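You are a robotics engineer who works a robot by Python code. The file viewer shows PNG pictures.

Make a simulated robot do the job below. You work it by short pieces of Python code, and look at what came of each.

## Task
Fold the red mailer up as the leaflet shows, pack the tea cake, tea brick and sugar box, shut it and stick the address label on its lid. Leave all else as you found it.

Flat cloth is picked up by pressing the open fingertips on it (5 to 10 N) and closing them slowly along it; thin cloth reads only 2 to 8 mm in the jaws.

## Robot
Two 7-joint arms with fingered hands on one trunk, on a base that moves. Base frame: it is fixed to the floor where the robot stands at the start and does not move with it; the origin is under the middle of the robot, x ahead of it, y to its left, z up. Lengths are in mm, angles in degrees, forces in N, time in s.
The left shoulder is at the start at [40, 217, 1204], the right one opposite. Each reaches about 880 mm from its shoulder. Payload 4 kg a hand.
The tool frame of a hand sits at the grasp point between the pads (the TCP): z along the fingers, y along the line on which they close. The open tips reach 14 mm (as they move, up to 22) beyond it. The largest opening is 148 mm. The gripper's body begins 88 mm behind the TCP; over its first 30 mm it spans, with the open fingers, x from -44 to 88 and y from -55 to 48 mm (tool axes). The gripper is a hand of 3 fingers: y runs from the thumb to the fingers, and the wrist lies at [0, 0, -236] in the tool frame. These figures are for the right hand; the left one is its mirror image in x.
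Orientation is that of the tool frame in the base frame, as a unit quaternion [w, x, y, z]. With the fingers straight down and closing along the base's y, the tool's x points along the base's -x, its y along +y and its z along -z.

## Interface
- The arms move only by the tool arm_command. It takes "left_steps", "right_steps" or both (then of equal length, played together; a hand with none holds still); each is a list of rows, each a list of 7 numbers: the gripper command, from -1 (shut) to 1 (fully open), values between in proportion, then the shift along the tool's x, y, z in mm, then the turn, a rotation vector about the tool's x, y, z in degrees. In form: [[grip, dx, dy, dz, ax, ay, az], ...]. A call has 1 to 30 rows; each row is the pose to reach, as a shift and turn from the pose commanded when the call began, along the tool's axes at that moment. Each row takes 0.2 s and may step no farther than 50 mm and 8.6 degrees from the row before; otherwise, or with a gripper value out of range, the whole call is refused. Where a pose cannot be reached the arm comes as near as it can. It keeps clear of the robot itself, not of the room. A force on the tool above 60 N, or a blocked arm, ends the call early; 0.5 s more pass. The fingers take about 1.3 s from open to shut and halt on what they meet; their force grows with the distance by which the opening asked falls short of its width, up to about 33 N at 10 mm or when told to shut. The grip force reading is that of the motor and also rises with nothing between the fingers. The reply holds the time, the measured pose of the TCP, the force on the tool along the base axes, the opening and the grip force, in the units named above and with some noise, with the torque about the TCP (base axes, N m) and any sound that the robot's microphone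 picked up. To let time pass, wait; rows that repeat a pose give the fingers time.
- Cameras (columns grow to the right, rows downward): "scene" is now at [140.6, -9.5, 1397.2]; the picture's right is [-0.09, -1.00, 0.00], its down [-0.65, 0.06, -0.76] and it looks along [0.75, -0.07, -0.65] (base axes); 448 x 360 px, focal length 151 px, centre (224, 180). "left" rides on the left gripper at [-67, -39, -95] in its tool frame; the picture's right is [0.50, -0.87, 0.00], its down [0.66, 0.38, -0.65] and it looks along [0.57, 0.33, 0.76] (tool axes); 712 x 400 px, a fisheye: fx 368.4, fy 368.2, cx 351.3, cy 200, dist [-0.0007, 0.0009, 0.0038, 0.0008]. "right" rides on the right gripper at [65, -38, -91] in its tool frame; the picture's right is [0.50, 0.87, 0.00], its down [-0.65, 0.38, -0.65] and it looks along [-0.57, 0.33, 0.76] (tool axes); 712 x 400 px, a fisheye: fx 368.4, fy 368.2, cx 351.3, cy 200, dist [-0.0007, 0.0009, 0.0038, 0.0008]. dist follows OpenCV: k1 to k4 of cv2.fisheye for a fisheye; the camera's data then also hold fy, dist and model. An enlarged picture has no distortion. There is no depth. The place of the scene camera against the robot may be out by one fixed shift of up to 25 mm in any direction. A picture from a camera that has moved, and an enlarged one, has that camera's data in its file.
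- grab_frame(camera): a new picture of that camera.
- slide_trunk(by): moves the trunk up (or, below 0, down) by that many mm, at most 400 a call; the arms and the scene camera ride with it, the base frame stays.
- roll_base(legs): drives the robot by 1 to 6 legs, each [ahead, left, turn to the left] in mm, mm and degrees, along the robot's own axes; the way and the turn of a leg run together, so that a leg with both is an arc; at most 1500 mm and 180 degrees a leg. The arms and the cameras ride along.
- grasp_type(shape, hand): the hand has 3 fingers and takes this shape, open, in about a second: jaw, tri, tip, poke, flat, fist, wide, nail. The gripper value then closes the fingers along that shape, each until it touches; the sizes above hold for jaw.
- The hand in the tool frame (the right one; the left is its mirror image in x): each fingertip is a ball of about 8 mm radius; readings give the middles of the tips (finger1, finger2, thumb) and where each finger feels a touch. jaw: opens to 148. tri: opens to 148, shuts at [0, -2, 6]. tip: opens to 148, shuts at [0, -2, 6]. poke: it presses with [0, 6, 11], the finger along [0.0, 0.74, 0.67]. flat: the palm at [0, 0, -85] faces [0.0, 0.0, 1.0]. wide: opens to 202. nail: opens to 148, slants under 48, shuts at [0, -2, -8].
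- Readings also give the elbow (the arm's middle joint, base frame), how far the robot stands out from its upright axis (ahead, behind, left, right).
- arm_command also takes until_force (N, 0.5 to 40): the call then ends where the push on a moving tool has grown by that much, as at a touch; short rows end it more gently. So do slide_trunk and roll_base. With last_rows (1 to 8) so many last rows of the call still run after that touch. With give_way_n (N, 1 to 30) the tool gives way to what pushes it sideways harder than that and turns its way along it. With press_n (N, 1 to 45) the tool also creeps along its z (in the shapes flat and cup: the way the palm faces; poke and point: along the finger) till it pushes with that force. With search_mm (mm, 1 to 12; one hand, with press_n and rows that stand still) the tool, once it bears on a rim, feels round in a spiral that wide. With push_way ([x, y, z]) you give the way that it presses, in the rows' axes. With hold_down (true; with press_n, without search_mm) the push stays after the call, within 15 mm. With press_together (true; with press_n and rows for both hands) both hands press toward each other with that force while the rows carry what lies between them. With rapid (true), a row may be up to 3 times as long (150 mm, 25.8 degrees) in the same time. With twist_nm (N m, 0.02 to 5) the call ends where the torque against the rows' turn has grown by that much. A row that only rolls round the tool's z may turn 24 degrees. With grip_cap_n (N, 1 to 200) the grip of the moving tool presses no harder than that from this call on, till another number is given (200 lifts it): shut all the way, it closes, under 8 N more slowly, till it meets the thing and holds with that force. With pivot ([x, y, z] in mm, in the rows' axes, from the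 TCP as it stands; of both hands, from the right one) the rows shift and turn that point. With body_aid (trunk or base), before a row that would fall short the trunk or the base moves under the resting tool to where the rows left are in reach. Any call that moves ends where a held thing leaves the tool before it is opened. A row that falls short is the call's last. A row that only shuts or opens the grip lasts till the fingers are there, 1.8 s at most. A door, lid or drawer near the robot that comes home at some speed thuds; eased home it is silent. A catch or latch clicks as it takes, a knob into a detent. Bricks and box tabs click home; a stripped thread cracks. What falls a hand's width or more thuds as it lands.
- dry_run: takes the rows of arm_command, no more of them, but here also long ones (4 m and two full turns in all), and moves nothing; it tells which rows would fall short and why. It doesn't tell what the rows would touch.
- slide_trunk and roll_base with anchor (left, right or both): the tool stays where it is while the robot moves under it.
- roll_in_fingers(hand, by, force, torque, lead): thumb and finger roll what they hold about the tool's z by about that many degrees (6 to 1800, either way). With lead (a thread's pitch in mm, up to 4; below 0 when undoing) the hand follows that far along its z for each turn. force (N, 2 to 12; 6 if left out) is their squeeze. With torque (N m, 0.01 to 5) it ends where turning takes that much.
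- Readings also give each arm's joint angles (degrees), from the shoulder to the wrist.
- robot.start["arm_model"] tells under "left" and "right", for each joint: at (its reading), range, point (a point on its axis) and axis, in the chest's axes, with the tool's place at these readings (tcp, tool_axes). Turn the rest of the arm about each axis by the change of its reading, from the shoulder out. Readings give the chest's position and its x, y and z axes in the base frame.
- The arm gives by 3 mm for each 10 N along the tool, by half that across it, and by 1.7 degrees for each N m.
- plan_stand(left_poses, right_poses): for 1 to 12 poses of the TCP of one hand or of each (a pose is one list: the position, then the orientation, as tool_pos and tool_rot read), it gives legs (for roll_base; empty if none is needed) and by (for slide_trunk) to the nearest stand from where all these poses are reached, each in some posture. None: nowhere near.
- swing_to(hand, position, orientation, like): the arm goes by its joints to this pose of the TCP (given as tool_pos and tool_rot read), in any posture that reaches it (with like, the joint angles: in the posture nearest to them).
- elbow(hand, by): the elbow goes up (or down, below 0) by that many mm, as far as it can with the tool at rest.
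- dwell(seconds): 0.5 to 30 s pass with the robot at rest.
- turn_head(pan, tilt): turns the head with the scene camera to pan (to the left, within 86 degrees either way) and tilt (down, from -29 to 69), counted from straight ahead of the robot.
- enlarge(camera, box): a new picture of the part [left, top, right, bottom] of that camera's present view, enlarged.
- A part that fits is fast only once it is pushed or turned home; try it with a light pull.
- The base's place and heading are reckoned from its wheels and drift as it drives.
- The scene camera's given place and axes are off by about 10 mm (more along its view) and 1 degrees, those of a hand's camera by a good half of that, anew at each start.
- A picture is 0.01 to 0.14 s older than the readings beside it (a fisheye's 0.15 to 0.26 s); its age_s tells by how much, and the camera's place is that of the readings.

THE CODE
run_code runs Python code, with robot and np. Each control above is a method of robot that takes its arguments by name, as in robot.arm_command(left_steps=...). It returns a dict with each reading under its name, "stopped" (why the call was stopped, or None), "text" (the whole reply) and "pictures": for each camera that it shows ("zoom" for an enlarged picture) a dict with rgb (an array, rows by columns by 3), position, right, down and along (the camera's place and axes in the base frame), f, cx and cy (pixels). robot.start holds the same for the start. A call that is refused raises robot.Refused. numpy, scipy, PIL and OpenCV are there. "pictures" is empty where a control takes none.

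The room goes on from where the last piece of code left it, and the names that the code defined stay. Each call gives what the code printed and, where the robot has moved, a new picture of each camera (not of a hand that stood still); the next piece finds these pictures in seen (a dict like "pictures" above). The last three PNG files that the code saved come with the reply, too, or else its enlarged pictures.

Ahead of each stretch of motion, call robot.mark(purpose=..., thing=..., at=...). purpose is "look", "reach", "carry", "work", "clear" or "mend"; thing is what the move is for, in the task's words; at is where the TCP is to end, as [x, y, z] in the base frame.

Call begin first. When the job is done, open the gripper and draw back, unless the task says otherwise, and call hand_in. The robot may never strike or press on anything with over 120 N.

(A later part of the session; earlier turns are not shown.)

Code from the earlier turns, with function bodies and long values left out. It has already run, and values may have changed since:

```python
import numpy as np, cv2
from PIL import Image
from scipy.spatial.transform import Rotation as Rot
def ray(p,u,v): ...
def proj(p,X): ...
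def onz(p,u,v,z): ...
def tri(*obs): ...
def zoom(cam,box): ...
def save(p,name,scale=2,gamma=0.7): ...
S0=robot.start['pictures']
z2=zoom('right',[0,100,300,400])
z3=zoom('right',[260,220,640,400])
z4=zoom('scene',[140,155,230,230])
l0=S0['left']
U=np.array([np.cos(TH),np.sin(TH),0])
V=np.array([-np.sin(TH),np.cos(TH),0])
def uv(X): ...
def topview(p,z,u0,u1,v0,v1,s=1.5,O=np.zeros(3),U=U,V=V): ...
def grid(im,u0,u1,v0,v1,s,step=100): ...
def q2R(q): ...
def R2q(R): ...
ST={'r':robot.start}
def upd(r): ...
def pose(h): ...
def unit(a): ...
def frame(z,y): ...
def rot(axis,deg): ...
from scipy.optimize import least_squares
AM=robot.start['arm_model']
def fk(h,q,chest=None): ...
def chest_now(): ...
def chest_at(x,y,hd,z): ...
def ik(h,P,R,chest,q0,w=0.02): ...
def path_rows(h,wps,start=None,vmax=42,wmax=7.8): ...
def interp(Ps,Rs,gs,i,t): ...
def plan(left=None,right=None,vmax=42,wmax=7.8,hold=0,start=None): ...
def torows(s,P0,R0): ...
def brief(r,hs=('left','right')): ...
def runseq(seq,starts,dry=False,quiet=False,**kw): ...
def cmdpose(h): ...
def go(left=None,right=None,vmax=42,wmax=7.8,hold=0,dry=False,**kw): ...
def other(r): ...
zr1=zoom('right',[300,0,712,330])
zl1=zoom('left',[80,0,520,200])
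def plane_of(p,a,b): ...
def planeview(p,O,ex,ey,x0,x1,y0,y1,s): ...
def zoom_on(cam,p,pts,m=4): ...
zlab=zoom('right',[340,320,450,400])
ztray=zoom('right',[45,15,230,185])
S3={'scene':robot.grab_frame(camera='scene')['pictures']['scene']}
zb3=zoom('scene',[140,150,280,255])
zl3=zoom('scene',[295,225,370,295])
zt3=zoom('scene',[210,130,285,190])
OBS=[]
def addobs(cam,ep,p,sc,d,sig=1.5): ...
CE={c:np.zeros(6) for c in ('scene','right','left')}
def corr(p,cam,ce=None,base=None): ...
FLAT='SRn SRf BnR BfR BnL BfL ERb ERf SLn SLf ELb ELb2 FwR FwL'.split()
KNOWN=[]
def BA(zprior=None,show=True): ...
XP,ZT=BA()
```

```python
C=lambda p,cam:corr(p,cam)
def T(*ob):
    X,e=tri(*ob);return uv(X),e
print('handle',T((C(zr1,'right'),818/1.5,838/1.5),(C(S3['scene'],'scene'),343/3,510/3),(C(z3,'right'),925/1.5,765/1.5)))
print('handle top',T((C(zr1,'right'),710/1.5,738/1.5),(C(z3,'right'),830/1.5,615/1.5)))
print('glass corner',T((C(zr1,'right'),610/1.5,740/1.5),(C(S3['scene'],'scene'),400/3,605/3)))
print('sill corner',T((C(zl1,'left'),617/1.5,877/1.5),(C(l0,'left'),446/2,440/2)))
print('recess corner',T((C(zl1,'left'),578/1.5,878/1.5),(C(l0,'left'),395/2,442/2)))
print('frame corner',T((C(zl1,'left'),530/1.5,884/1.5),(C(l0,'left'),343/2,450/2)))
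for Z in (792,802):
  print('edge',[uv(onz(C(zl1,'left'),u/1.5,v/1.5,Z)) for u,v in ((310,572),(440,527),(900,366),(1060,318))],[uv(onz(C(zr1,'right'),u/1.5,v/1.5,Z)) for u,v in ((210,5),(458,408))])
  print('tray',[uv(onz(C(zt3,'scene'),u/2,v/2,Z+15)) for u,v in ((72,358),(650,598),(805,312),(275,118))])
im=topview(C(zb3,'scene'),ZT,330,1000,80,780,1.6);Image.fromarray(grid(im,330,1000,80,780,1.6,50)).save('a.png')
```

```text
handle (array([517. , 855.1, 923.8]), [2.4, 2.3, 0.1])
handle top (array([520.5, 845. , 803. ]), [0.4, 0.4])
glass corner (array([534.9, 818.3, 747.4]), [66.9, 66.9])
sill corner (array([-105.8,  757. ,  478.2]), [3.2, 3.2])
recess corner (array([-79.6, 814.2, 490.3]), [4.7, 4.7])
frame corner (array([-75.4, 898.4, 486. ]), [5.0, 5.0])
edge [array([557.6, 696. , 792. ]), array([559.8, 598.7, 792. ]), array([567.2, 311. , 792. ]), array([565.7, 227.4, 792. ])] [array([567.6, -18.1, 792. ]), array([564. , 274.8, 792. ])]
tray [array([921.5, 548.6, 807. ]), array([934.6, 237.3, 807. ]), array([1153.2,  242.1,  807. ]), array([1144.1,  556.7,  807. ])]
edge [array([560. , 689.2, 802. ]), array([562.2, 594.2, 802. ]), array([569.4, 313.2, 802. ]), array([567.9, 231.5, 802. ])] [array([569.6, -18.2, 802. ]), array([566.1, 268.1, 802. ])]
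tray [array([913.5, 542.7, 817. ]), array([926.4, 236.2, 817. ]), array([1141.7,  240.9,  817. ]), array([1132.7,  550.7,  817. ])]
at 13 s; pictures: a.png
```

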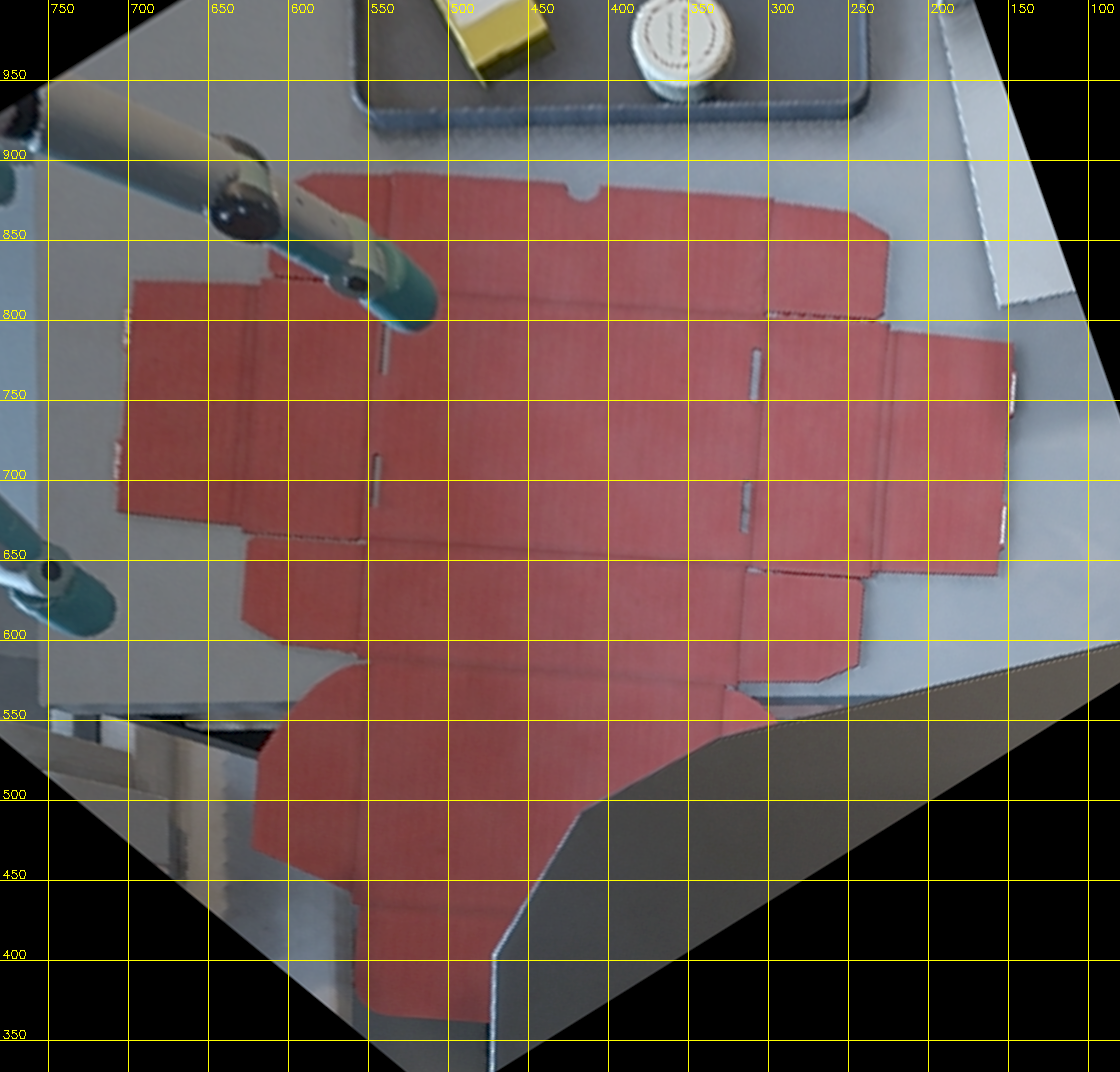

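```python
Zu=np.array([0,0,1.])
def W(u,v,z):return u*U+v*V+z*Zu
def chest_uv(u,v,hd,z):
    p=W(u,v,z);return chest_at(p[0],p[1],hd-13.5,z)
def chain(h,poses,chest,q0,w=0.05,show=True):
    q=np.array(q0,float);out=[]
    for P,R in poses:
        q,e,ea=ik(h,P,R,chest,q,w);_,_,pts=fk(h,q,chest);out.append(q)
        if show:print(uv(P).round(),'q',q.round(),'err',round(e,1),round(ea,1),'elb',uv(pts[3]).round(),'wr',uv(pts[5]).round())
    return out
def dens(h,wps,start):
    s,_=plan(**{h:wps},start={h:start},vmax=90,wmax=22);return [(p,r) for p,r,g in s[h]]
ch=chest_uv(160,140,8,1230)
def lidpose(th,lag,sgn,rad=272):
    d=-U*np.cos(np.radians(th))+Zu*np.sin(np.radians(th));a=np.radians(th-lag)
    z=U*np.cos(a)-Zu*np.sin(a);n=U*np.sin(a)+Zu*np.cos(a)
    return W(655,440,797)+d*rad,frame(z,sgn*n)
ql=ST['r']['left_joint angles'];P0,R0=fk('left',ql,ch)[:2]
for sgn in (1,-1):
    print('thumb down' if sgn>0 else 'thumb up')
    wp=[lidpose(0,-15,sgn,320)+(1,),lidpose(0,-15,sgn)+(1,),lidpose(45,0,sgn)+(1,),lidpose(90,10,sgn)+(1,),lidpose(115,30,sgn)+(1,),lidpose(90,0,sgn)+(1,)]
    Pt,Rt=lidpose(90,0,sgn)
    wp+=[(W(620,450+0,1090)+rot(Zu,sgn*a)@(-80*U),rot(Zu,sgn*a)@Rt,1) for a in (60,120,179)]
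    chain('left',dens('left',wp,(P0,R0)),ch,ql)
```

```text
thumb down
[ 469.  435. 1002.] q [  86.   54.  -85.  142. -143.  125.  -61.] err 6.2 2.8 elb [ 366.  667. 1218.] wr [ 443.  399. 1233.]
[443. 436. 961.] q [  83.   48.  -95.  142. -158.  131.  -69.] err 33.1 14.3 elb [ 396.  644. 1197.] wr [ 441.  368. 1178.]
[416. 437. 920.] q [  95.    7. -145.  142. -162.  119.  -21.] err 51.3 22.2 elb [ 526.  434. 1239.] wr [ 375.  278. 1063.]
[389. 438. 879.] q [  87.   -5. -145.  142. -162.  132.  -25.] err 52.2 32.5 elb [ 531.  362. 1186.] wr [ 329.  238. 1039.]
[362. 439. 838.] q [  81.  -11. -145.  142. -162.  137.  -32.] err 78.0 44.2 elb [ 524.  324. 1152.] wr [ 297.  219. 1028.]
[335. 440. 797.] q [  77.  -14. -145.  142. -162.  138.  -42.] err 109.3 57.7 elb [ 515.  302. 1130.] wr [ 275.  208. 1023.]
[383. 440. 797.] q [  83.   -8. -145.  139. -162.  129.  -48.] err 98.5 57.5 elb [ 528.  341. 1165.] wr [ 321.  221. 1021.]
[410. 440. 861.] q [  91.   -5. -145.  142. -162.  125.  -53.] err 74.7 47.8 elb [ 534.  359. 1214.] wr [ 342.  239. 1050.]
[436. 440. 925.] q [ 104.  102. -145.  142. -162.   24. -133.] err 40.9 21.9 elb [  66.  709. 1192.] wr [ 275.  565. 1076.]
[463. 440. 989.] q [ 120.   86. -141.  142. -138.   46. -139.] err 47.4 19.9 elb [ 165.  726. 1233.] wr [ 363.  544. 1158.]
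[ 527.  440. 1016.] q [ 122.   59. -133.  142. -140.   69. -118.] err 14.2 5.8 elb [ 308.  685. 1325.] wr [ 429.  455. 1223.]
[ 591.  440. 1042.] q [ 123.   50. -128.  128. -120.   70. -130.] err 0.0 0.0 elb [ 349.  653. 1356.] wr [ 504.  440. 1261.]
[ 655.  440. 1069.] q [ 120.   40. -122.  101. -100.   80. -156.] err 0.0 0.0 elb [ 400.  608. 1365.] wr [ 614.  440. 1301.]
[ 712.  440. 1056.] q [ 114.   32. -122.   83.  -95.   82. -168.] err 0.0 0.0 elb [ 442.  572. 1349.] wr [ 682.  440. 1290.]
[ 770.  440. 1044.] q [ 111.   24. -126.   70.  -90.   78. -170.] err 6.7 5.4 elb [ 474.  530. 1339.] wr [ 726.  429. 1274.]
[ 712.  440. 1056.] q [ 115.   29. -126.   80.  -90.   83. -170.] err 2.6 2.1 elb [ 450.  555. 1357.] wr [ 694.  436. 1290.]
[ 655.  440. 1069.] q [ 120.   34. -127.   90.  -89.   86. -168.] err 0.0 0.0 elb [ 423.  579. 1375.] wr [ 655.  440. 1305.]
[ 630.  420. 1076.] q [ 122.   34. -126.   98.  -90.   86. -142.] err 0.0 0.0 elb [ 414.  582. 1385.] wr [ 630.  420. 1312.]
[ 605.  400. 1083.] q [ 124.   35. -125.  104.  -90.   85. -116.] err 0.0 0.0 elb [ 408.  584. 1393.] wr [ 605.  400. 1319.]
[ 580.  381. 1090.] q [ 126.   35. -123.  110.  -90.   85.  -90.] err 0.0 0.0 elb [ 403.  583. 1402.] wr [ 580.  381. 1326.]
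[ 607.  381. 1090.] q [ 124.   32. -123.  104.  -89.   86.  -74.] err 0.0 0.0 elb [ 415.  571. 1399.] wr [ 607.  381. 1326.]
[ 633.  381. 1090.] q [ 122.   30. -124.   97.  -88.   86.  -59.] err 0.0 0.0 elb [ 428.  558. 1395.] wr [ 633.  381. 1326.]
[ 660.  381. 1090.] q [ 121.   27. -124.   90.  -87.   87.  -43.] err 0.0 0.0 elb [ 442.  543. 1390.] wr [ 660.  381. 1326.]
[ 673.  403. 1090.] q [ 120.   28. -125.   85.  -86.   88.  -29.] err 0.0 0.0 elb [ 441.  547. 1387.] wr [ 673.  403. 1326.]
[ 687.  426. 1090.] q [ 120.   28. -127.   81.  -86.   89.  -15.] err 0.0 0.0 elb [ 442.  549. 1383.] wr [ 687.  426. 1326.]
[ 700.  449. 1090.] q [ 119.   28. -128.   75.  -85.   91.   -1.] err 0.0 0.0 elb [ 445.  549. 1378.] wr [ 700.  449. 1326.]
thumb up
[464. 435. 994.] q [  70.   70.  -69.  142. -129.  100.  -36.] err 4.5 2.0 elb [ 268.  709. 1189.] wr [ 420.  477. 1221.]
[432. 436. 945.] q [  57.   87.  -81.  142. -127.   52.  -19.] err 22.5 9.8 elb [ 161.  725. 1208.] wr [ 357.  540. 1136.]
[400. 438. 895.] q [  96.  100. -145.  142. -162.   21.   17.] err 22.4 11.9 elb [  75.  713. 1202.] wr [ 260.  559. 1059.]
[367. 439. 846.] q [  90.  109. -145.  140. -162.   11.   24.] err 56.7 22.4 elb [  19.  693. 1206.] wr [ 210.  572. 1042.]
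[335. 440. 797.] q [   2.   61. -102.  119.  -54. -102.  -27.] err 0.1 0.1 elb [ 125.  662. 1028.] wr [107. 440. 858.]
[383. 440. 797.] q [   8.   60. -101.  120.  -50.  -97.  -31.] err 0.0 0.0 elb [ 148.  663. 1026.] wr [155. 440. 858.]
[410. 440. 861.] q [  17.   69. -100.  141.  -33.  -91.  -49.] err 0.0 0.0 elb [ 162.  692. 1077.] wr [196. 440. 961.]
[436. 440. 925.] q [  28.   79. -101.  142.  -37.  -68.  -49.] err 33.6 13.4 elb [ 159.  715. 1144.] wr [232. 491. 994.]
[463. 440. 989.] q [  63.   88.  -82.  142.   70.  -50. -117.] err 47.4 19.8 elb [ 158.  725. 1215.] wr [ 363.  544. 1157.]
[ 527.  440. 1016.] q [ 88.  66. -90. 142.  90. -92. -82.] err 14.2 5.8 elb [ 298.  702. 1226.] wr [ 429.  455. 1223.]
[ 591.  440. 1042.] q [ 95.  56. -91. 128. 105. -98. -85.] err 0.0 0.0 elb [ 353.  675. 1253.] wr [ 504.  440. 1261.]
[ 655.  440. 1069.] q [  99.   44.  -91.  101.  124. -106.  -97.] err 0.0 0.0 elb [ 410.  630. 1277.] wr [ 614.  440. 1301.]
[ 712.  440. 1056.] q [  96.   36.  -90.   83.  124. -108. -107.] err 0.0 0.0 elb [ 448.  592. 1266.] wr [ 682.  440. 1290.]
[ 770.  440. 1044.] q [  94.   26.  -88.   60.  125. -110. -118.] err 0.0 0.0 elb [ 488.  536. 1255.] wr [ 749.  440. 1278.]
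[ 712.  440. 1056.] q [  97.   33.  -92.   77.  130. -112. -108.] err 0.0 0.0 elb [ 459.  577. 1272.] wr [ 702.  440. 1292.]
[ 655.  440. 1069.] q [ 101.   39.  -95.   90.  136. -113. -100.] err 0.0 0.0 elb [ 431.  607. 1289.] wr [ 655.  440. 1305.]
[ 630.  466. 1076.] q [ 100.   45.  -91.   95.  137. -118. -118.] err 0.0 0.0 elb [ 407.  632. 1280.] wr [ 630.  466. 1312.]
[ 605.  493. 1083.] q [  98.   50.  -86.  100.  140. -123. -135.] err 0.0 0.0 elb [ 382.  654. 1271.] wr [ 605.  493. 1319.]
[ 580.  519. 1090.] q [  96.   55.  -82.  103.  143. -128. -153.] err 0.0 0.0 elb [ 355.  673. 1262.] wr [ 580.  519. 1326.]
[ 607.  519. 1090.] q [  90.   51.  -72.   97.  144. -137. -170.] err 0.0 0.0 elb [ 380.  658. 1241.] wr [ 607.  519. 1326.]
[ 633.  519. 1090.] q [  80.   44.  -56.   92.  154. -162. -170.] err 4.9 2.5 elb [ 409.  633. 1201.] wr [ 628.  512. 1326.]
[ 660.  519. 1090.] q [  82.   42.  -60.   97.  151. -162. -170.] err 35.0 18.1 elb [ 422.  622. 1207.] wr [ 621.  467. 1326.]
[ 673.  497. 1090.] q [  85.   39.  -65.  104.  150. -162. -170.] err 56.8 29.9 elb [ 437.  608. 1216.] wr [ 605.  411. 1322.]
[ 687.  474. 1090.] q [  88.   35.  -72.  111.  148. -162. -170.] err 78.4 41.6 elb [ 453.  589. 1229.] wr [ 581.  355. 1311.]
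[ 700.  451. 1090.] q [  92.   31.  -81.  119.  144. -162. -170.] err 99.2 53.2 elb [ 470.  566. 1247.] wr [ 546.  300. 1289.]
at 13 s; pictures: none, as the robot has not moved
```

```python
def ikm(h,P,R,chest,q0,w=0.05,wl=0.5):
    lo,hi=np.array(AM[h]['range']).T;q0=np.clip(np.array(q0,float),lo+2.1,hi-2.1)
    def f(q):
        p,r,_=fk(h,q,chest);m=np.maximum(0,22-np.minimum(q-lo,hi-q))
        return np.r_[(p-P)*2,np.degrees(Rot.from_matrix(r@R.T).as_rotvec())*6,w*(q-q0),wl*0.2*m]
    s=least_squares(f,q0,bounds=(lo+2,hi-2),max_nfev=40);e=f(s.x)
    return s.x,np.linalg.norm(e[:3])/2,np.linalg.norm(e[3:6])/6
ik=ikm
def lidpose(th,tilt,yaw,v,sgn,rad=272,H=(655,797)):
    """tilt: hand's pitch below horizontal; yaw in lid-ish plane toward -v"""
    d=-U*np.cos(np.radians(th))+Zu*np.sin(np.radians(th));a=np.radians(tilt);y=np.radians(yaw)
    z=U*np.cos(a)-Zu*np.sin(a);n=U*np.sin(a)+Zu*np.cos(a)
    return W(H[0],v,H[1])+d*rad,frame(z*np.cos(y)-V*np.sin(y),sgn*n)
for st in ((170,90,12,1270),):
  ch=chest_uv(*st);P0,R0=fk('left',ql,ch)[:2]
  for sgn in (1,-1):
    print(st,'thumb down' if sgn>0 else 'thumb up')
    wp=[lidpose(8,45,30,520,sgn,330)+(1,),lidpose(0,35,35,515,sgn)+(1,),lidpose(40,40,35,515,sgn)+(1,),lidpose(90,80,10,450,sgn)+(1,),lidpose(115,85,0,440,sgn)+(1,),lidpose(90,90,0,440,sgn)+(1,)]
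    Pt,Rt=lidpose(90,90,0,440,sgn)
    wp+=[(W(620,450+0,1090)+rot(Zu,sgn*a)@(-80*U),rot(Zu,sgn*a)@Rt,1) for a in (60,120,179)]
    chain('left',dens('left',wp,(P0,R0)),ch,ql)
```

```text
(170, 90, 12, 1270) thumb down
[ 459.  426. 1043.] q [  81.   65.  -78.  142. -136.  113.  -68.] err 0.7 0.3 elb [ 274.  658. 1249.] wr [ 418.  419. 1275.]
[ 433.  444. 1003.] q [  76.   78.  -86.  142. -134.   88.  -86.] err 16.1 7.0 elb [ 193.  674. 1248.] wr [ 385.  472. 1228.]
[407. 463. 963.] q [  74.   93. -104.  142. -140.   52.  -99.] err 16.4 6.8 elb [  95.  669. 1261.] wr [ 309.  520. 1162.]
[380. 482. 923.] q [  87.  101. -133.  141. -162.   32. -103.] err 0.1 0.0 elb [  38.  654. 1253.] wr [ 242.  529. 1108.]
[354. 501. 883.] q [  83.  102. -141.  126. -150.   -0. -124.] err 0.0 0.0 elb [  31.  651. 1254.] wr [ 205.  582. 1047.]
[328. 520. 843.] q [  62.   92. -133.  107. -138.  -32. -137.] err 0.0 0.0 elb [  87.  667. 1248.] wr [184. 638. 987.]
[383. 515. 797.] q [  47.   75. -125.   90. -120.  -54. -142.] err 0.0 0.0 elb [ 162.  664. 1180.] wr [225. 650. 908.]
[404. 515. 855.] q [  58.   84. -124.  100. -136.  -41. -132.] err 0.0 0.0 elb [ 132.  671. 1223.] wr [249. 650. 971.]
[425. 515. 914.] q [  61.   91. -114.  109. -161.  -31. -108.] err 0.0 0.0 elb [  99.  670. 1250.] wr [ 274.  650. 1033.]
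[447. 515. 972.] q [  -4.   98.  -44.  114. -162.  -29.  -99.] err 0.1 0.1 elb [ 110.  671. 1301.] wr [ 298.  650. 1096.]
[ 516.  493. 1004.] q [ -38.  121.   -7.  120. -146.  -13.  -98.] err 0.0 0.0 elb [ 230.  647. 1397.] wr [ 393.  599. 1175.]
[ 586.  472. 1037.] q [ -43.  145.    0.  113. -162.  -16.  -54.] err 0.3 0.3 elb [ 338.  561. 1471.] wr [ 498.  546. 1242.]
[ 655.  450. 1069.] q [ -48.  145.    8.   99. -162.  -31.  -37.] err 17.4 20.1 elb [ 357.  561. 1453.] wr [ 557.  562. 1258.]
[ 712.  445. 1056.] q [ -55.  145.   15.   91. -162.  -30.  -38.] err 27.6 28.5 elb [ 380.  563. 1421.] wr [ 591.  563. 1237.]
[ 770.  440. 1044.] q [ -62.  145.   22.   87. -162.  -21.  -45.] err 40.3 37.4 elb [ 397.  564. 1391.] wr [ 610.  551. 1211.]
[ 712.  440. 1056.] q [ -55.  145.   15.   91. -162.  -30.  -37.] err 33.8 35.2 elb [ 379.  563. 1422.] wr [ 588.  562. 1236.]
[ 655.  440. 1069.] q [ -49.  145.    8.   97. -162.  -36.  -32.] err 28.8 33.7 elb [ 359.  562. 1450.] wr [ 561.  567. 1257.]
[ 630.  420. 1076.] q [ -43.  145.    6.  109. -162.  -22.  -20.] err 28.3 33.8 elb [ 342.  559. 1470.] wr [ 524.  536. 1260.]
[ 605.  400. 1083.] q [ -39.  145.    6.  121. -162.   -9.   -7.] err 29.3 33.6 elb [ 328.  556. 1485.] wr [ 488.  502. 1263.]
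[ 580.  381. 1090.] q [-56. 145.  50. 109. -90.  77. -94.] err 0.0 0.0 elb [ 386.  552. 1431.] wr [ 580.  381. 1326.]
[ 607.  381. 1090.] q [-62. 145.  58. 103. -95.  85. -78.] err 0.0 0.0 elb [ 401.  553. 1405.] wr [ 607.  381. 1326.]
[ 633.  381. 1090.] q [-64. 145.  60.  99. -95.  84. -61.] err 5.6 2.4 elb [ 405.  553. 1396.] wr [ 621.  390. 1327.]
[ 660.  381. 1090.] q [-64. 145.  59.  96. -93.  80. -43.] err 13.5 5.8 elb [ 405.  554. 1396.] wr [ 629.  401. 1328.]
[ 673.  403. 1090.] q [-64. 145.  57.  92. -92.  80. -28.] err 13.3 5.7 elb [ 405.  554. 1395.] wr [ 642.  421. 1328.]
[ 687.  426. 1090.] q [-64. 145.  56.  87. -90.  80. -13.] err 13.9 6.0 elb [ 405.  554. 1394.] wr [ 652.  442. 1328.]
[ 700.  449. 1090.] q [-64. 145.  54.  83. -89.  79.   2.] err 15.3 6.6 elb [ 405.  555. 1393.] wr [ 661.  463. 1328.]
(170, 90, 12, 1270) thumb up
[ 446.  435. 1023.] q [  70.   74.  -72.  135. -119.   96.  -44.] err 0.0 0.0 elb [ 212.  671. 1237.] wr [ 421.  485. 1252.]
[407. 463. 963.] q [  60.   91.  -83.  133. -107.   57.  -36.] err 0.0 0.0 elb [ 110.  672. 1261.] wr [ 346.  553. 1173.]
[367. 492. 903.] q [  58.   97. -106.  124.  -71.   22.  -57.] err 0.0 0.0 elb [  69.  664. 1272.] wr [ 266.  605. 1083.]
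[328. 520. 843.] q [  54.   91. -125.  107.   26.   33. -154.] err 0.1 0.1 elb [  88.  668. 1248.] wr [184. 638. 987.]
[383. 515. 797.] q [  36.   77. -111.   90.   27.   51. -165.] err 0.0 0.0 elb [ 146.  663. 1175.] wr [225. 650. 908.]
[404. 515. 855.] q [  44.   85. -109.  100.   20.   40. -150.] err 0.0 0.0 elb [ 124.  670. 1219.] wr [249. 650. 970.]
[425. 515. 914.] q [  49.   91. -102.  109.    4.   31. -125.] err 0.0 0.0 elb [ 100.  670. 1251.] wr [ 274.  650. 1033.]
[447. 515. 972.] q [ 48.  95. -89. 114. -17.  29. -95.] err 0.0 0.0 elb [  84.  667. 1274.] wr [ 299.  650. 1096.]
[ 516.  493. 1004.] q [ 63.  86. -81. 120. -89.  41. -13.] err 0.0 0.0 elb [ 135.  674. 1251.] wr [ 393.  599. 1175.]
[ 586.  472. 1037.] q [  81.   69.  -84.  113. -109.   71.    5.] err 0.0 0.0 elb [ 247.  665. 1250.] wr [ 499.  545. 1243.]
[ 655.  450. 1069.] q [  94.   49.  -92.   94. -111.   92.    4.] err 0.0 0.0 elb [ 364.  615. 1290.] wr [ 615.  491. 1298.]
[ 712.  445. 1056.] q [  95.   37.  -96.   77. -113.   95.   -2.] err 0.0 0.0 elb [ 422.  567. 1295.] wr [ 682.  465. 1289.]
[ 770.  440. 1044.] q [  94.   23. -100.   54. -113.   98.  -12.] err 0.0 0.0 elb [ 476.  497. 1293.] wr [ 749.  440. 1278.]
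[ 712.  440. 1056.] q [  97.   32. -100.   73. -115.  101.   -3.] err 0.0 0.0 elb [ 443.  542. 1307.] wr [ 702.  440. 1292.]
[ 655.  440. 1069.] q [ 100.   39. -100.   87. -115.  104.    2.] err 0.0 0.0 elb [ 411.  575. 1318.] wr [ 655.  440. 1305.]
[ 630.  466. 1076.] q [ 103.   44. -103.   92. -113.  104.  -19.] err 0.0 0.0 elb [ 383.  596. 1327.] wr [ 630.  466. 1312.]
[ 605.  493. 1083.] q [ 106.   50. -106.   95. -112.  103.  -40.] err 0.0 0.0 elb [ 354.  615. 1335.] wr [ 605.  493. 1319.]
[ 580.  519. 1090.] q [ 109.   54. -109.   98. -112.  103.  -63.] err 0.0 0.0 elb [ 324.  631. 1341.] wr [ 580.  519. 1326.]
[ 607.  519. 1090.] q [ 109.   50. -110.   92. -109.  102.  -85.] err 0.0 0.0 elb [ 346.  617. 1346.] wr [ 607.  519. 1326.]
[ 633.  519. 1090.] q [ 109.   46. -112.   85. -107.  101. -108.] err 0.0 0.0 elb [ 368.  602. 1350.] wr [ 633.  519. 1326.]
[ 660.  519. 1090.] q [ 108.   42. -113.   77. -105.  100. -131.] err 0.0 0.0 elb [ 390.  585. 1351.] wr [ 660.  519. 1326.]
[ 673.  497. 1090.] q [ 108.   38. -113.   76. -104.   99. -149.] err 0.0 0.0 elb [ 405.  571. 1354.] wr [ 673.  497. 1326.]
[ 687.  474. 1090.] q [ 109.   34. -116.   74. -100.   97. -166.] err 0.0 0.0 elb [ 421.  553. 1362.] wr [ 687.  474. 1326.]
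[ 700.  451. 1090.] q [ 116.   30. -129.   81.  -90.   80. -170.] err 8.0 6.5 elb [ 424.  532. 1400.] wr [ 674.  436. 1322.]
at 13 s; pictures: none, as the robot has not moved
```

```python
def base_uv():
    b=ST['r']['robot x, y, heading'];p=uv(np.array([b[0],b[1],0]));return p[0],p[1],b[2]+13.5
def leg_to(u,v,hd):
    b=ST['r']['robot x, y, heading'];p=W(u,v,0);d=p[:2]-b[:2];t=hd-13.5-b[2]
    a=np.radians(b[2]+t/2);k=1 if abs(t)<1e-3 else np.radians(t/2)/np.sin(np.radians(t/2))
    return [float(k*(d[0]*np.cos(a)+d[1]*np.sin(a))),float(k*(-d[0]*np.sin(a)+d[1]*np.cos(a))),float(t)]
def mark(p,t,at):robot.mark(purpose=p,thing=t,at=[round(float(x),1) for x in at])
def hold_R(lean=35):
    a=np.radians(lean);z=V*np.sin(a)-Zu*np.cos(a);return frame(z,-V)
print(base_uv(),leg_to(170,95,13.5))
mark('reach','red mailer',W(750,345,800))
other(robot.roll_base(legs=[leg_to(170,95,13.5)]))
print(base_uv())
wr=[(W(760,230,1150),hold_R(15),-1),(W(740,320,975),hold_R(35),-1)]
go(right=wr,dry=True)
wl=[lidpose(8,45,30,520,-1,330)+(-0.3,),lidpose(0,38,35,515,-1)+(-0.3,),lidpose(40,40,35,515,-1)+(-0.3,),lidpose(90,80,10,450,-1)+(-0.3,),lidpose(115,85,0,440,-1)+(-0.3,),lidpose(90,90,0,440,-1)+(-0.3,)]
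go(left=wl,dry=True)
```

```text
(np.float64(272.9290224255136), np.float64(113.14008448756562), 13.5) [-104.31980396608398, 6.389430582275359, 0.0]
left pos [ 572.   292.5 1130.7] uv [ 487.9  417.9 1130.7] F [-0.4 -0.2 -0.1] w 148.0 gf 0.1 elb [ 325.  639. 1320.] q [  87.   55.  -76.  129. -128.  125.  -60.]
right pos [ 911.2 -213.8 1203.8] uv [ 935.9    4.8 1203.8] F [ 0.   0.8 -0.4] w 147.8 gf 0.1 elb [ 611. -203. 1395.] q [ 104.   32.  -99.   66. -119.   83.  -48.]
t 14.7 stopped None []
base [190.5, 43.8, -0.2] chest [195.8, 49.0, 1320.8] [-493.0, 13.0]
(np.float64(175.01156289886873), np.float64(87.06114432796821), 13.3)
12 rows; every row is in reach
right fingertips at the last pose, as now bent (base frame): [[855.0, 93.0, 947.0], [717.0, 126.0, 947.0], [809.0, 207.0, 1018.0]]
31 rows; every row is in reach
left fingertips at the last pose, as now bent (base frame): [[715.0, 353.0, 1065.0], [682.0, 215.0, 1065.0], [818.0, 256.0, 1065.0]]
at 15 s; pictures: scene, right, left
```

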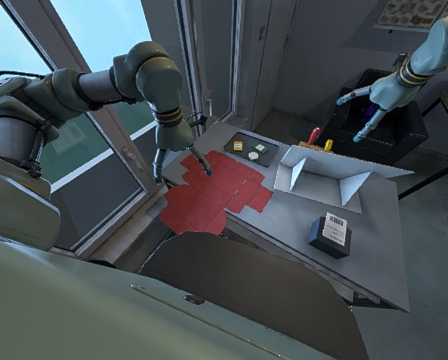

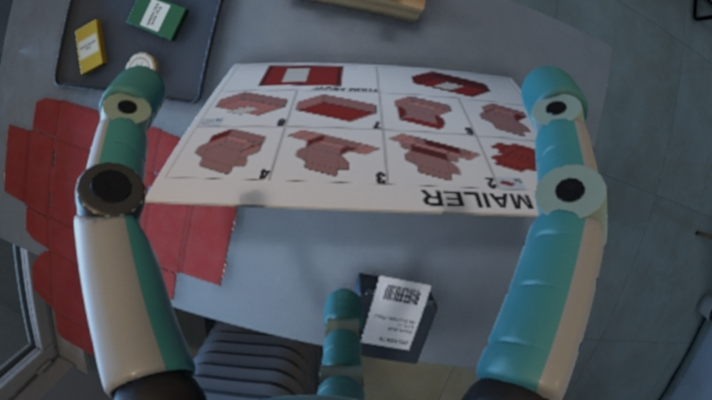

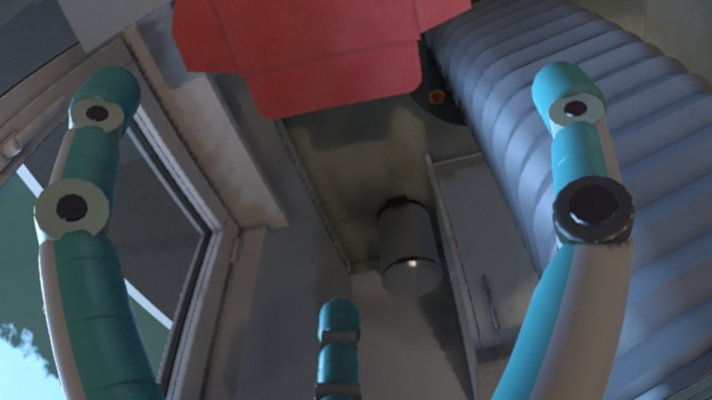

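```python
S4=dict(seen)
zb4=zoom('scene',[150,135,285,240]);zlab4=zoom('right',[345,262,450,367]);ztray4=zoom('right',[45,0,215,120]);zl4=zoom('left',[150,0,480,140]);zbl4=zoom('right',[0,85,250,380])
wr=[(W(780,200,1170),hold_R(12),-0.2),(W(740,330,990),hold_R(35),-1)]
wl=[lidpose(8,70,15,480,-1,250)+(0.3,),]
Pl,Rl=lidpose(8,48,30,525,-1,345);Pl=Pl+Zu*95
mark('reach','red mailer',wr[-1][0])
r=go(right=wr,left=[(Pl,Rl,-0.3)])
r=other(robot.slide_trunk(by=-85))
```

```text
left pos [425.4 438.6 941.7] uv [311.3 525.8 941.7] F [ 0.3  0.6 -0.5] w 51.6 gf 0.0 elb [  13.  646. 1326.] q [  72.  104. -131.  116.  -16.   27. -110.]
right pos [796.  148.6 989.4] uv [739.3 330.3 989.4] F [0.6 0.3 0. ] w 0.0 gf 33.5 elb [ 610.  -57. 1221.] q [  74.    9.  -86.   64. -107.   61.  -43.]
t 18.6 stopped None ["left joints allow a turn about the tool's z of: [100.0, -360.0]", "right joints allow a turn about the tool's z of: [240.0, -130.0]"]
left pos [426.7 437.  856.8] uv [312.9 524.5 856.8] F [-0.6  0.9  0.5] w 51.6 gf 0.1 elb [  13.  648. 1241.] q [  71.  104. -129.  116.  -16.   27. -110.]
right pos [794.6 148.5 904.9] uv [738.  329.9 904.9] F [-0.2 -0.2  0.4] w 0.0 gf 32.8 elb [ 610.  -54. 1131.] q [  73.    9.  -85.   65. -108.   62.  -44.]
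t 20.2 stopped None []
base [191.0, 43.8, -0.2] chest [194.3, 50.9, 1235.1] [-408.0, 98.0]
at 20 s; pictures: scene, right, left, 061_zoom.png, 062_zoom.png, 063_zoom.png
```

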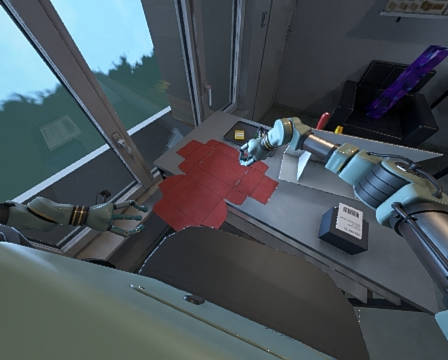

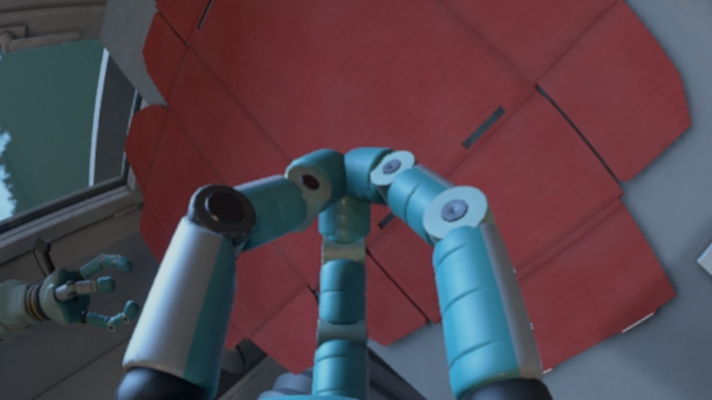

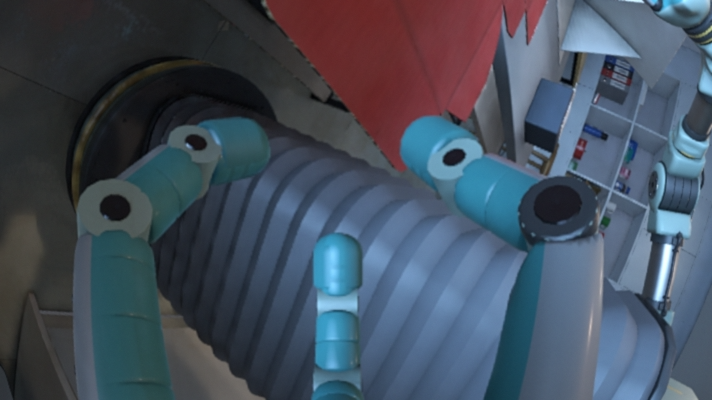

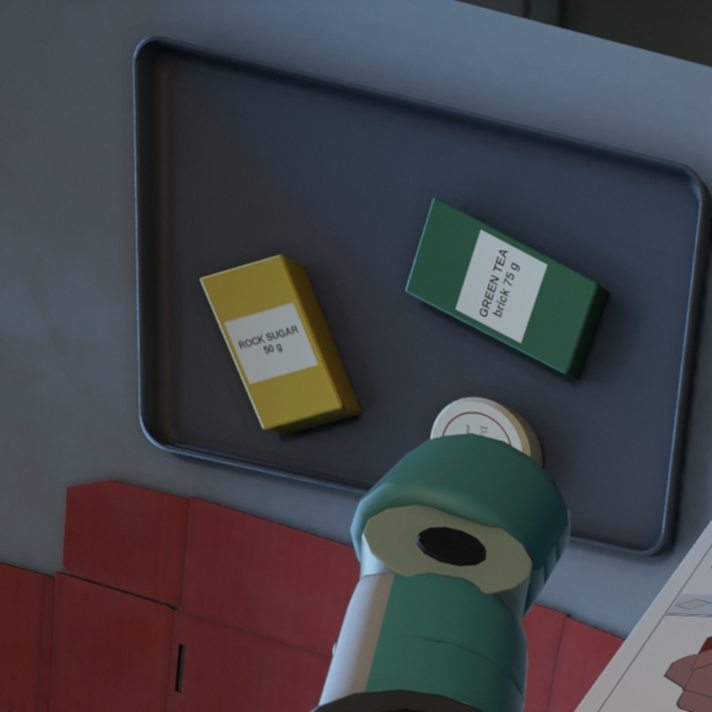

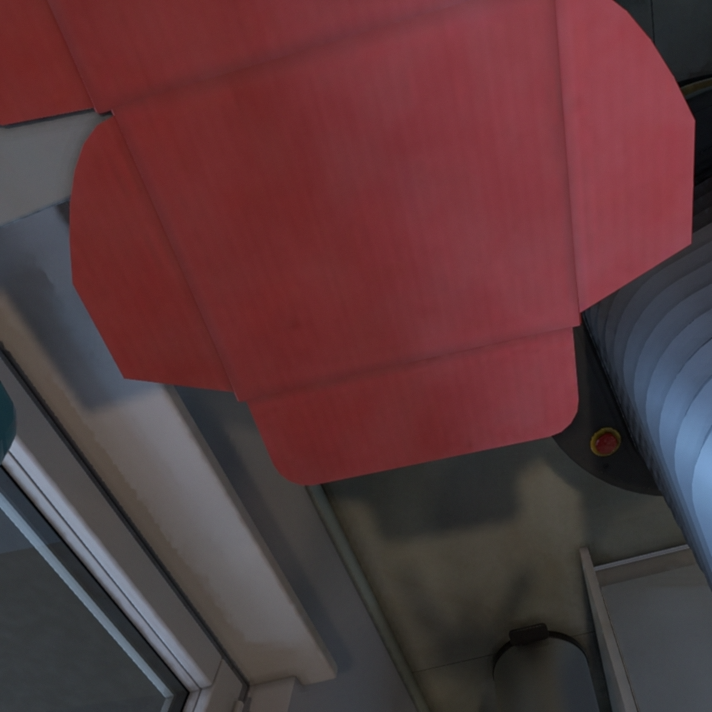

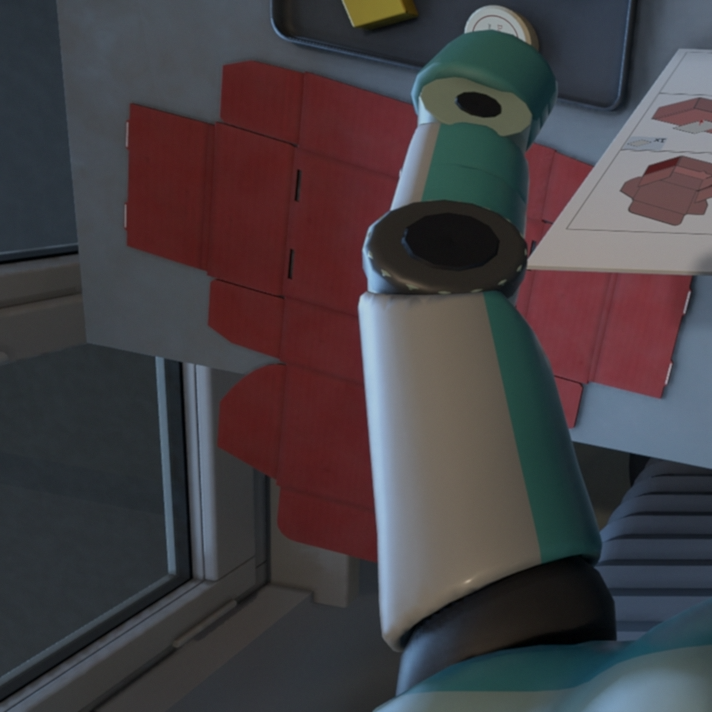

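```python
S5=dict(seen)
zh1=zoom('right',[20,235,160,350]);save(zh1,'a.png',1.2)
zh2=zoom('scene',[230,110,305,180]);save(zh2,'b.png',2)
zh3=zoom('scene',[85,180,165,245]);save(zh3,'c.png',2)
print(ST['r']['text'])
```

```text
clock: 20.2
left_tool_pos: [426.7, 437.0, 856.8]
left_tool_rot: [0.024, -0.485, 0.766, -0.422]
left_wrist_force: [-0.6, 0.9, 0.5]
left_wrist_torque: [0.02, 0.01, -0.01]
left_width: 51.6
left_gripper_force: 0.1
left_shape: jaw
left_fingertips: [[-29.4, 17.4, 6.4], [28.5, 16.1, 6.1], [0.2, -33.4, 5.5]]
left_joint angles: [70.8, 104.0, -129.2, 116.1, -15.6, 26.9, -110.0]
left_elbow: [163.6, 627.6, 1241.0]
right_tool_pos: [794.6, 148.5, 904.9]
right_tool_rot: [-0.297, 0.948, -0.111, 0.034]
right_wrist_force: [-0.2, -0.2, 0.4]
right_wrist_torque: [-0.03, -0.02, 0.0]
right_width: 0.0
right_gripper_force: 32.8
right_shape: jaw
right_fingertips: [[5.4, 4.2, 6.1], [-4.3, 4.4, 5.5], [-0.3, -3.3, 5.6]]
right_joint angles: [73.2, 9.0, -84.9, 64.8, -107.9, 61.9, -43.5]
right_elbow: [580.7, -194.9, 1131.1]
trunk travel left (down, up): [-408.0, 98.0]
robot x, y, heading: [191.0, 43.8, -0.2]
stands out: [689.0, 276.0, 644.0, 312.0]
chest position: [194.3, 50.9, 1235.1]
chest axes: [[1.0, -0.0032, -0.0031], [0.0032, 1.0, -0.0021], [0.0031, 0.002, 1.0]]
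head pan, tilt: [17.9, 52.1]
at 20 s; pictures: a.png, b.png, c.png
```

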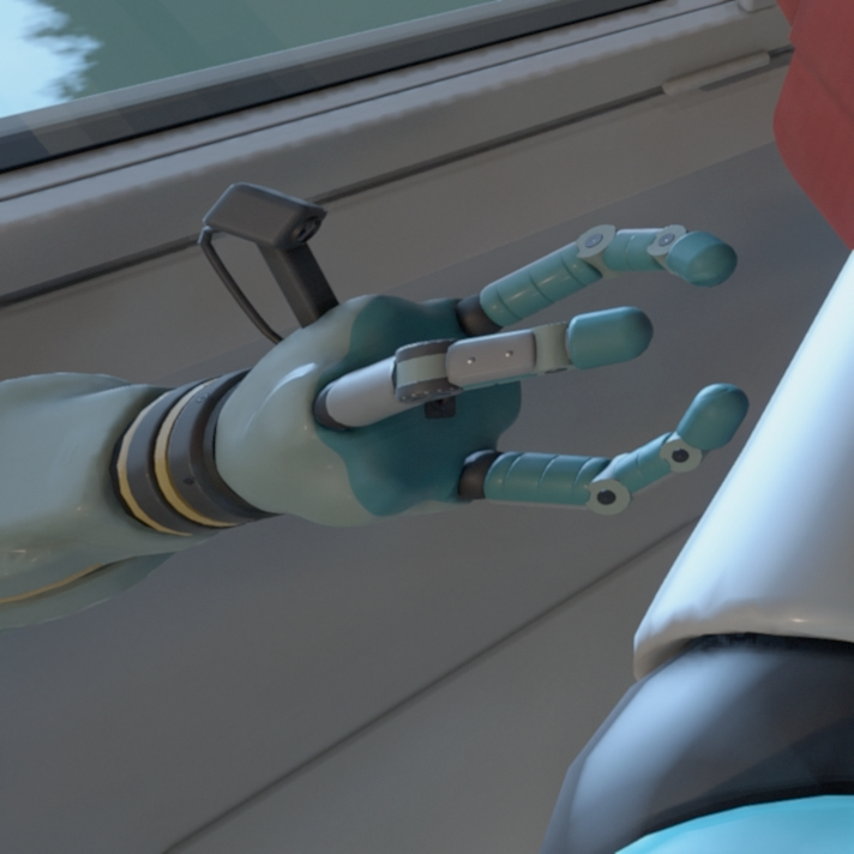

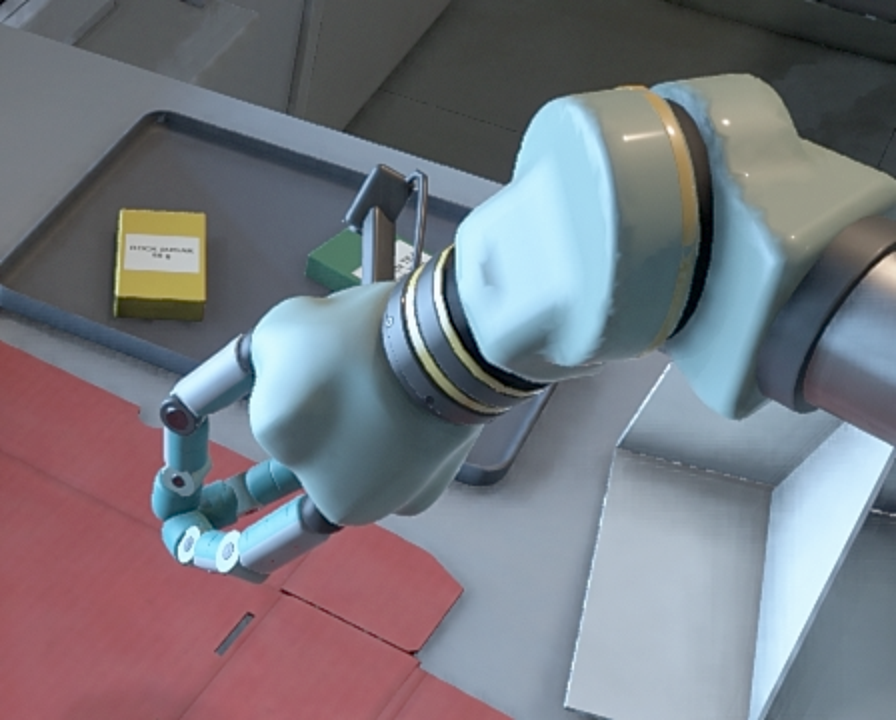

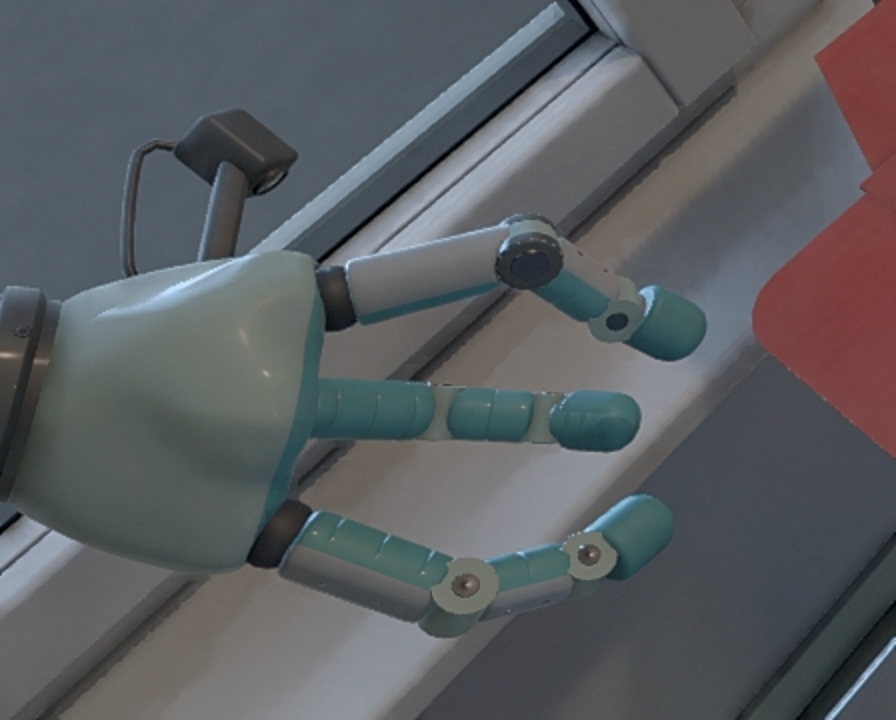

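```python
def tips(h,r=None):
    r=r or ST['r'];P=np.array(r[h+'_tool_pos']);R=q2R(r[h+'_tool_rot']);return [P+R@np.array(t) for t in r[h+'_fingertips']]
tl=tips('left')
for p,c,sc in ((zh1,'right',1.2),(zh3,'scene',2)):print([proj(C(p,c),t)*sc for t in tl])
print([proj(C(S5['left'],'left'),t) for t in tl],[proj(C(S5['right'],'right'),t) for t in tips('right')])
zb5=zoom('scene',[150,135,290,240]);save(zb5,'a.png',3)
zr5=zoom('right',[420,0,712,380]);save(zr5,'b.png',1.5)
zl5=zoom('left',[200,0,580,300]);save(zl5,'c.png',1.5)
```

```text
[array([708.1, 259.9]), array([715.7, 395.4]), array([627. , 327.3])]
[array([600.3, 420.4]), array([625.6, 516.8]), array([657.8, 336.3])]
[array([232.7, 142.3]), array([329.4, 247.8]), array([416.5, 144. ])] [array([362.4, 174. ]), array([349.6, 192.5]), array([337.2, 177.1])]
at 20 s; pictures: a.png, b.png, c.png
```

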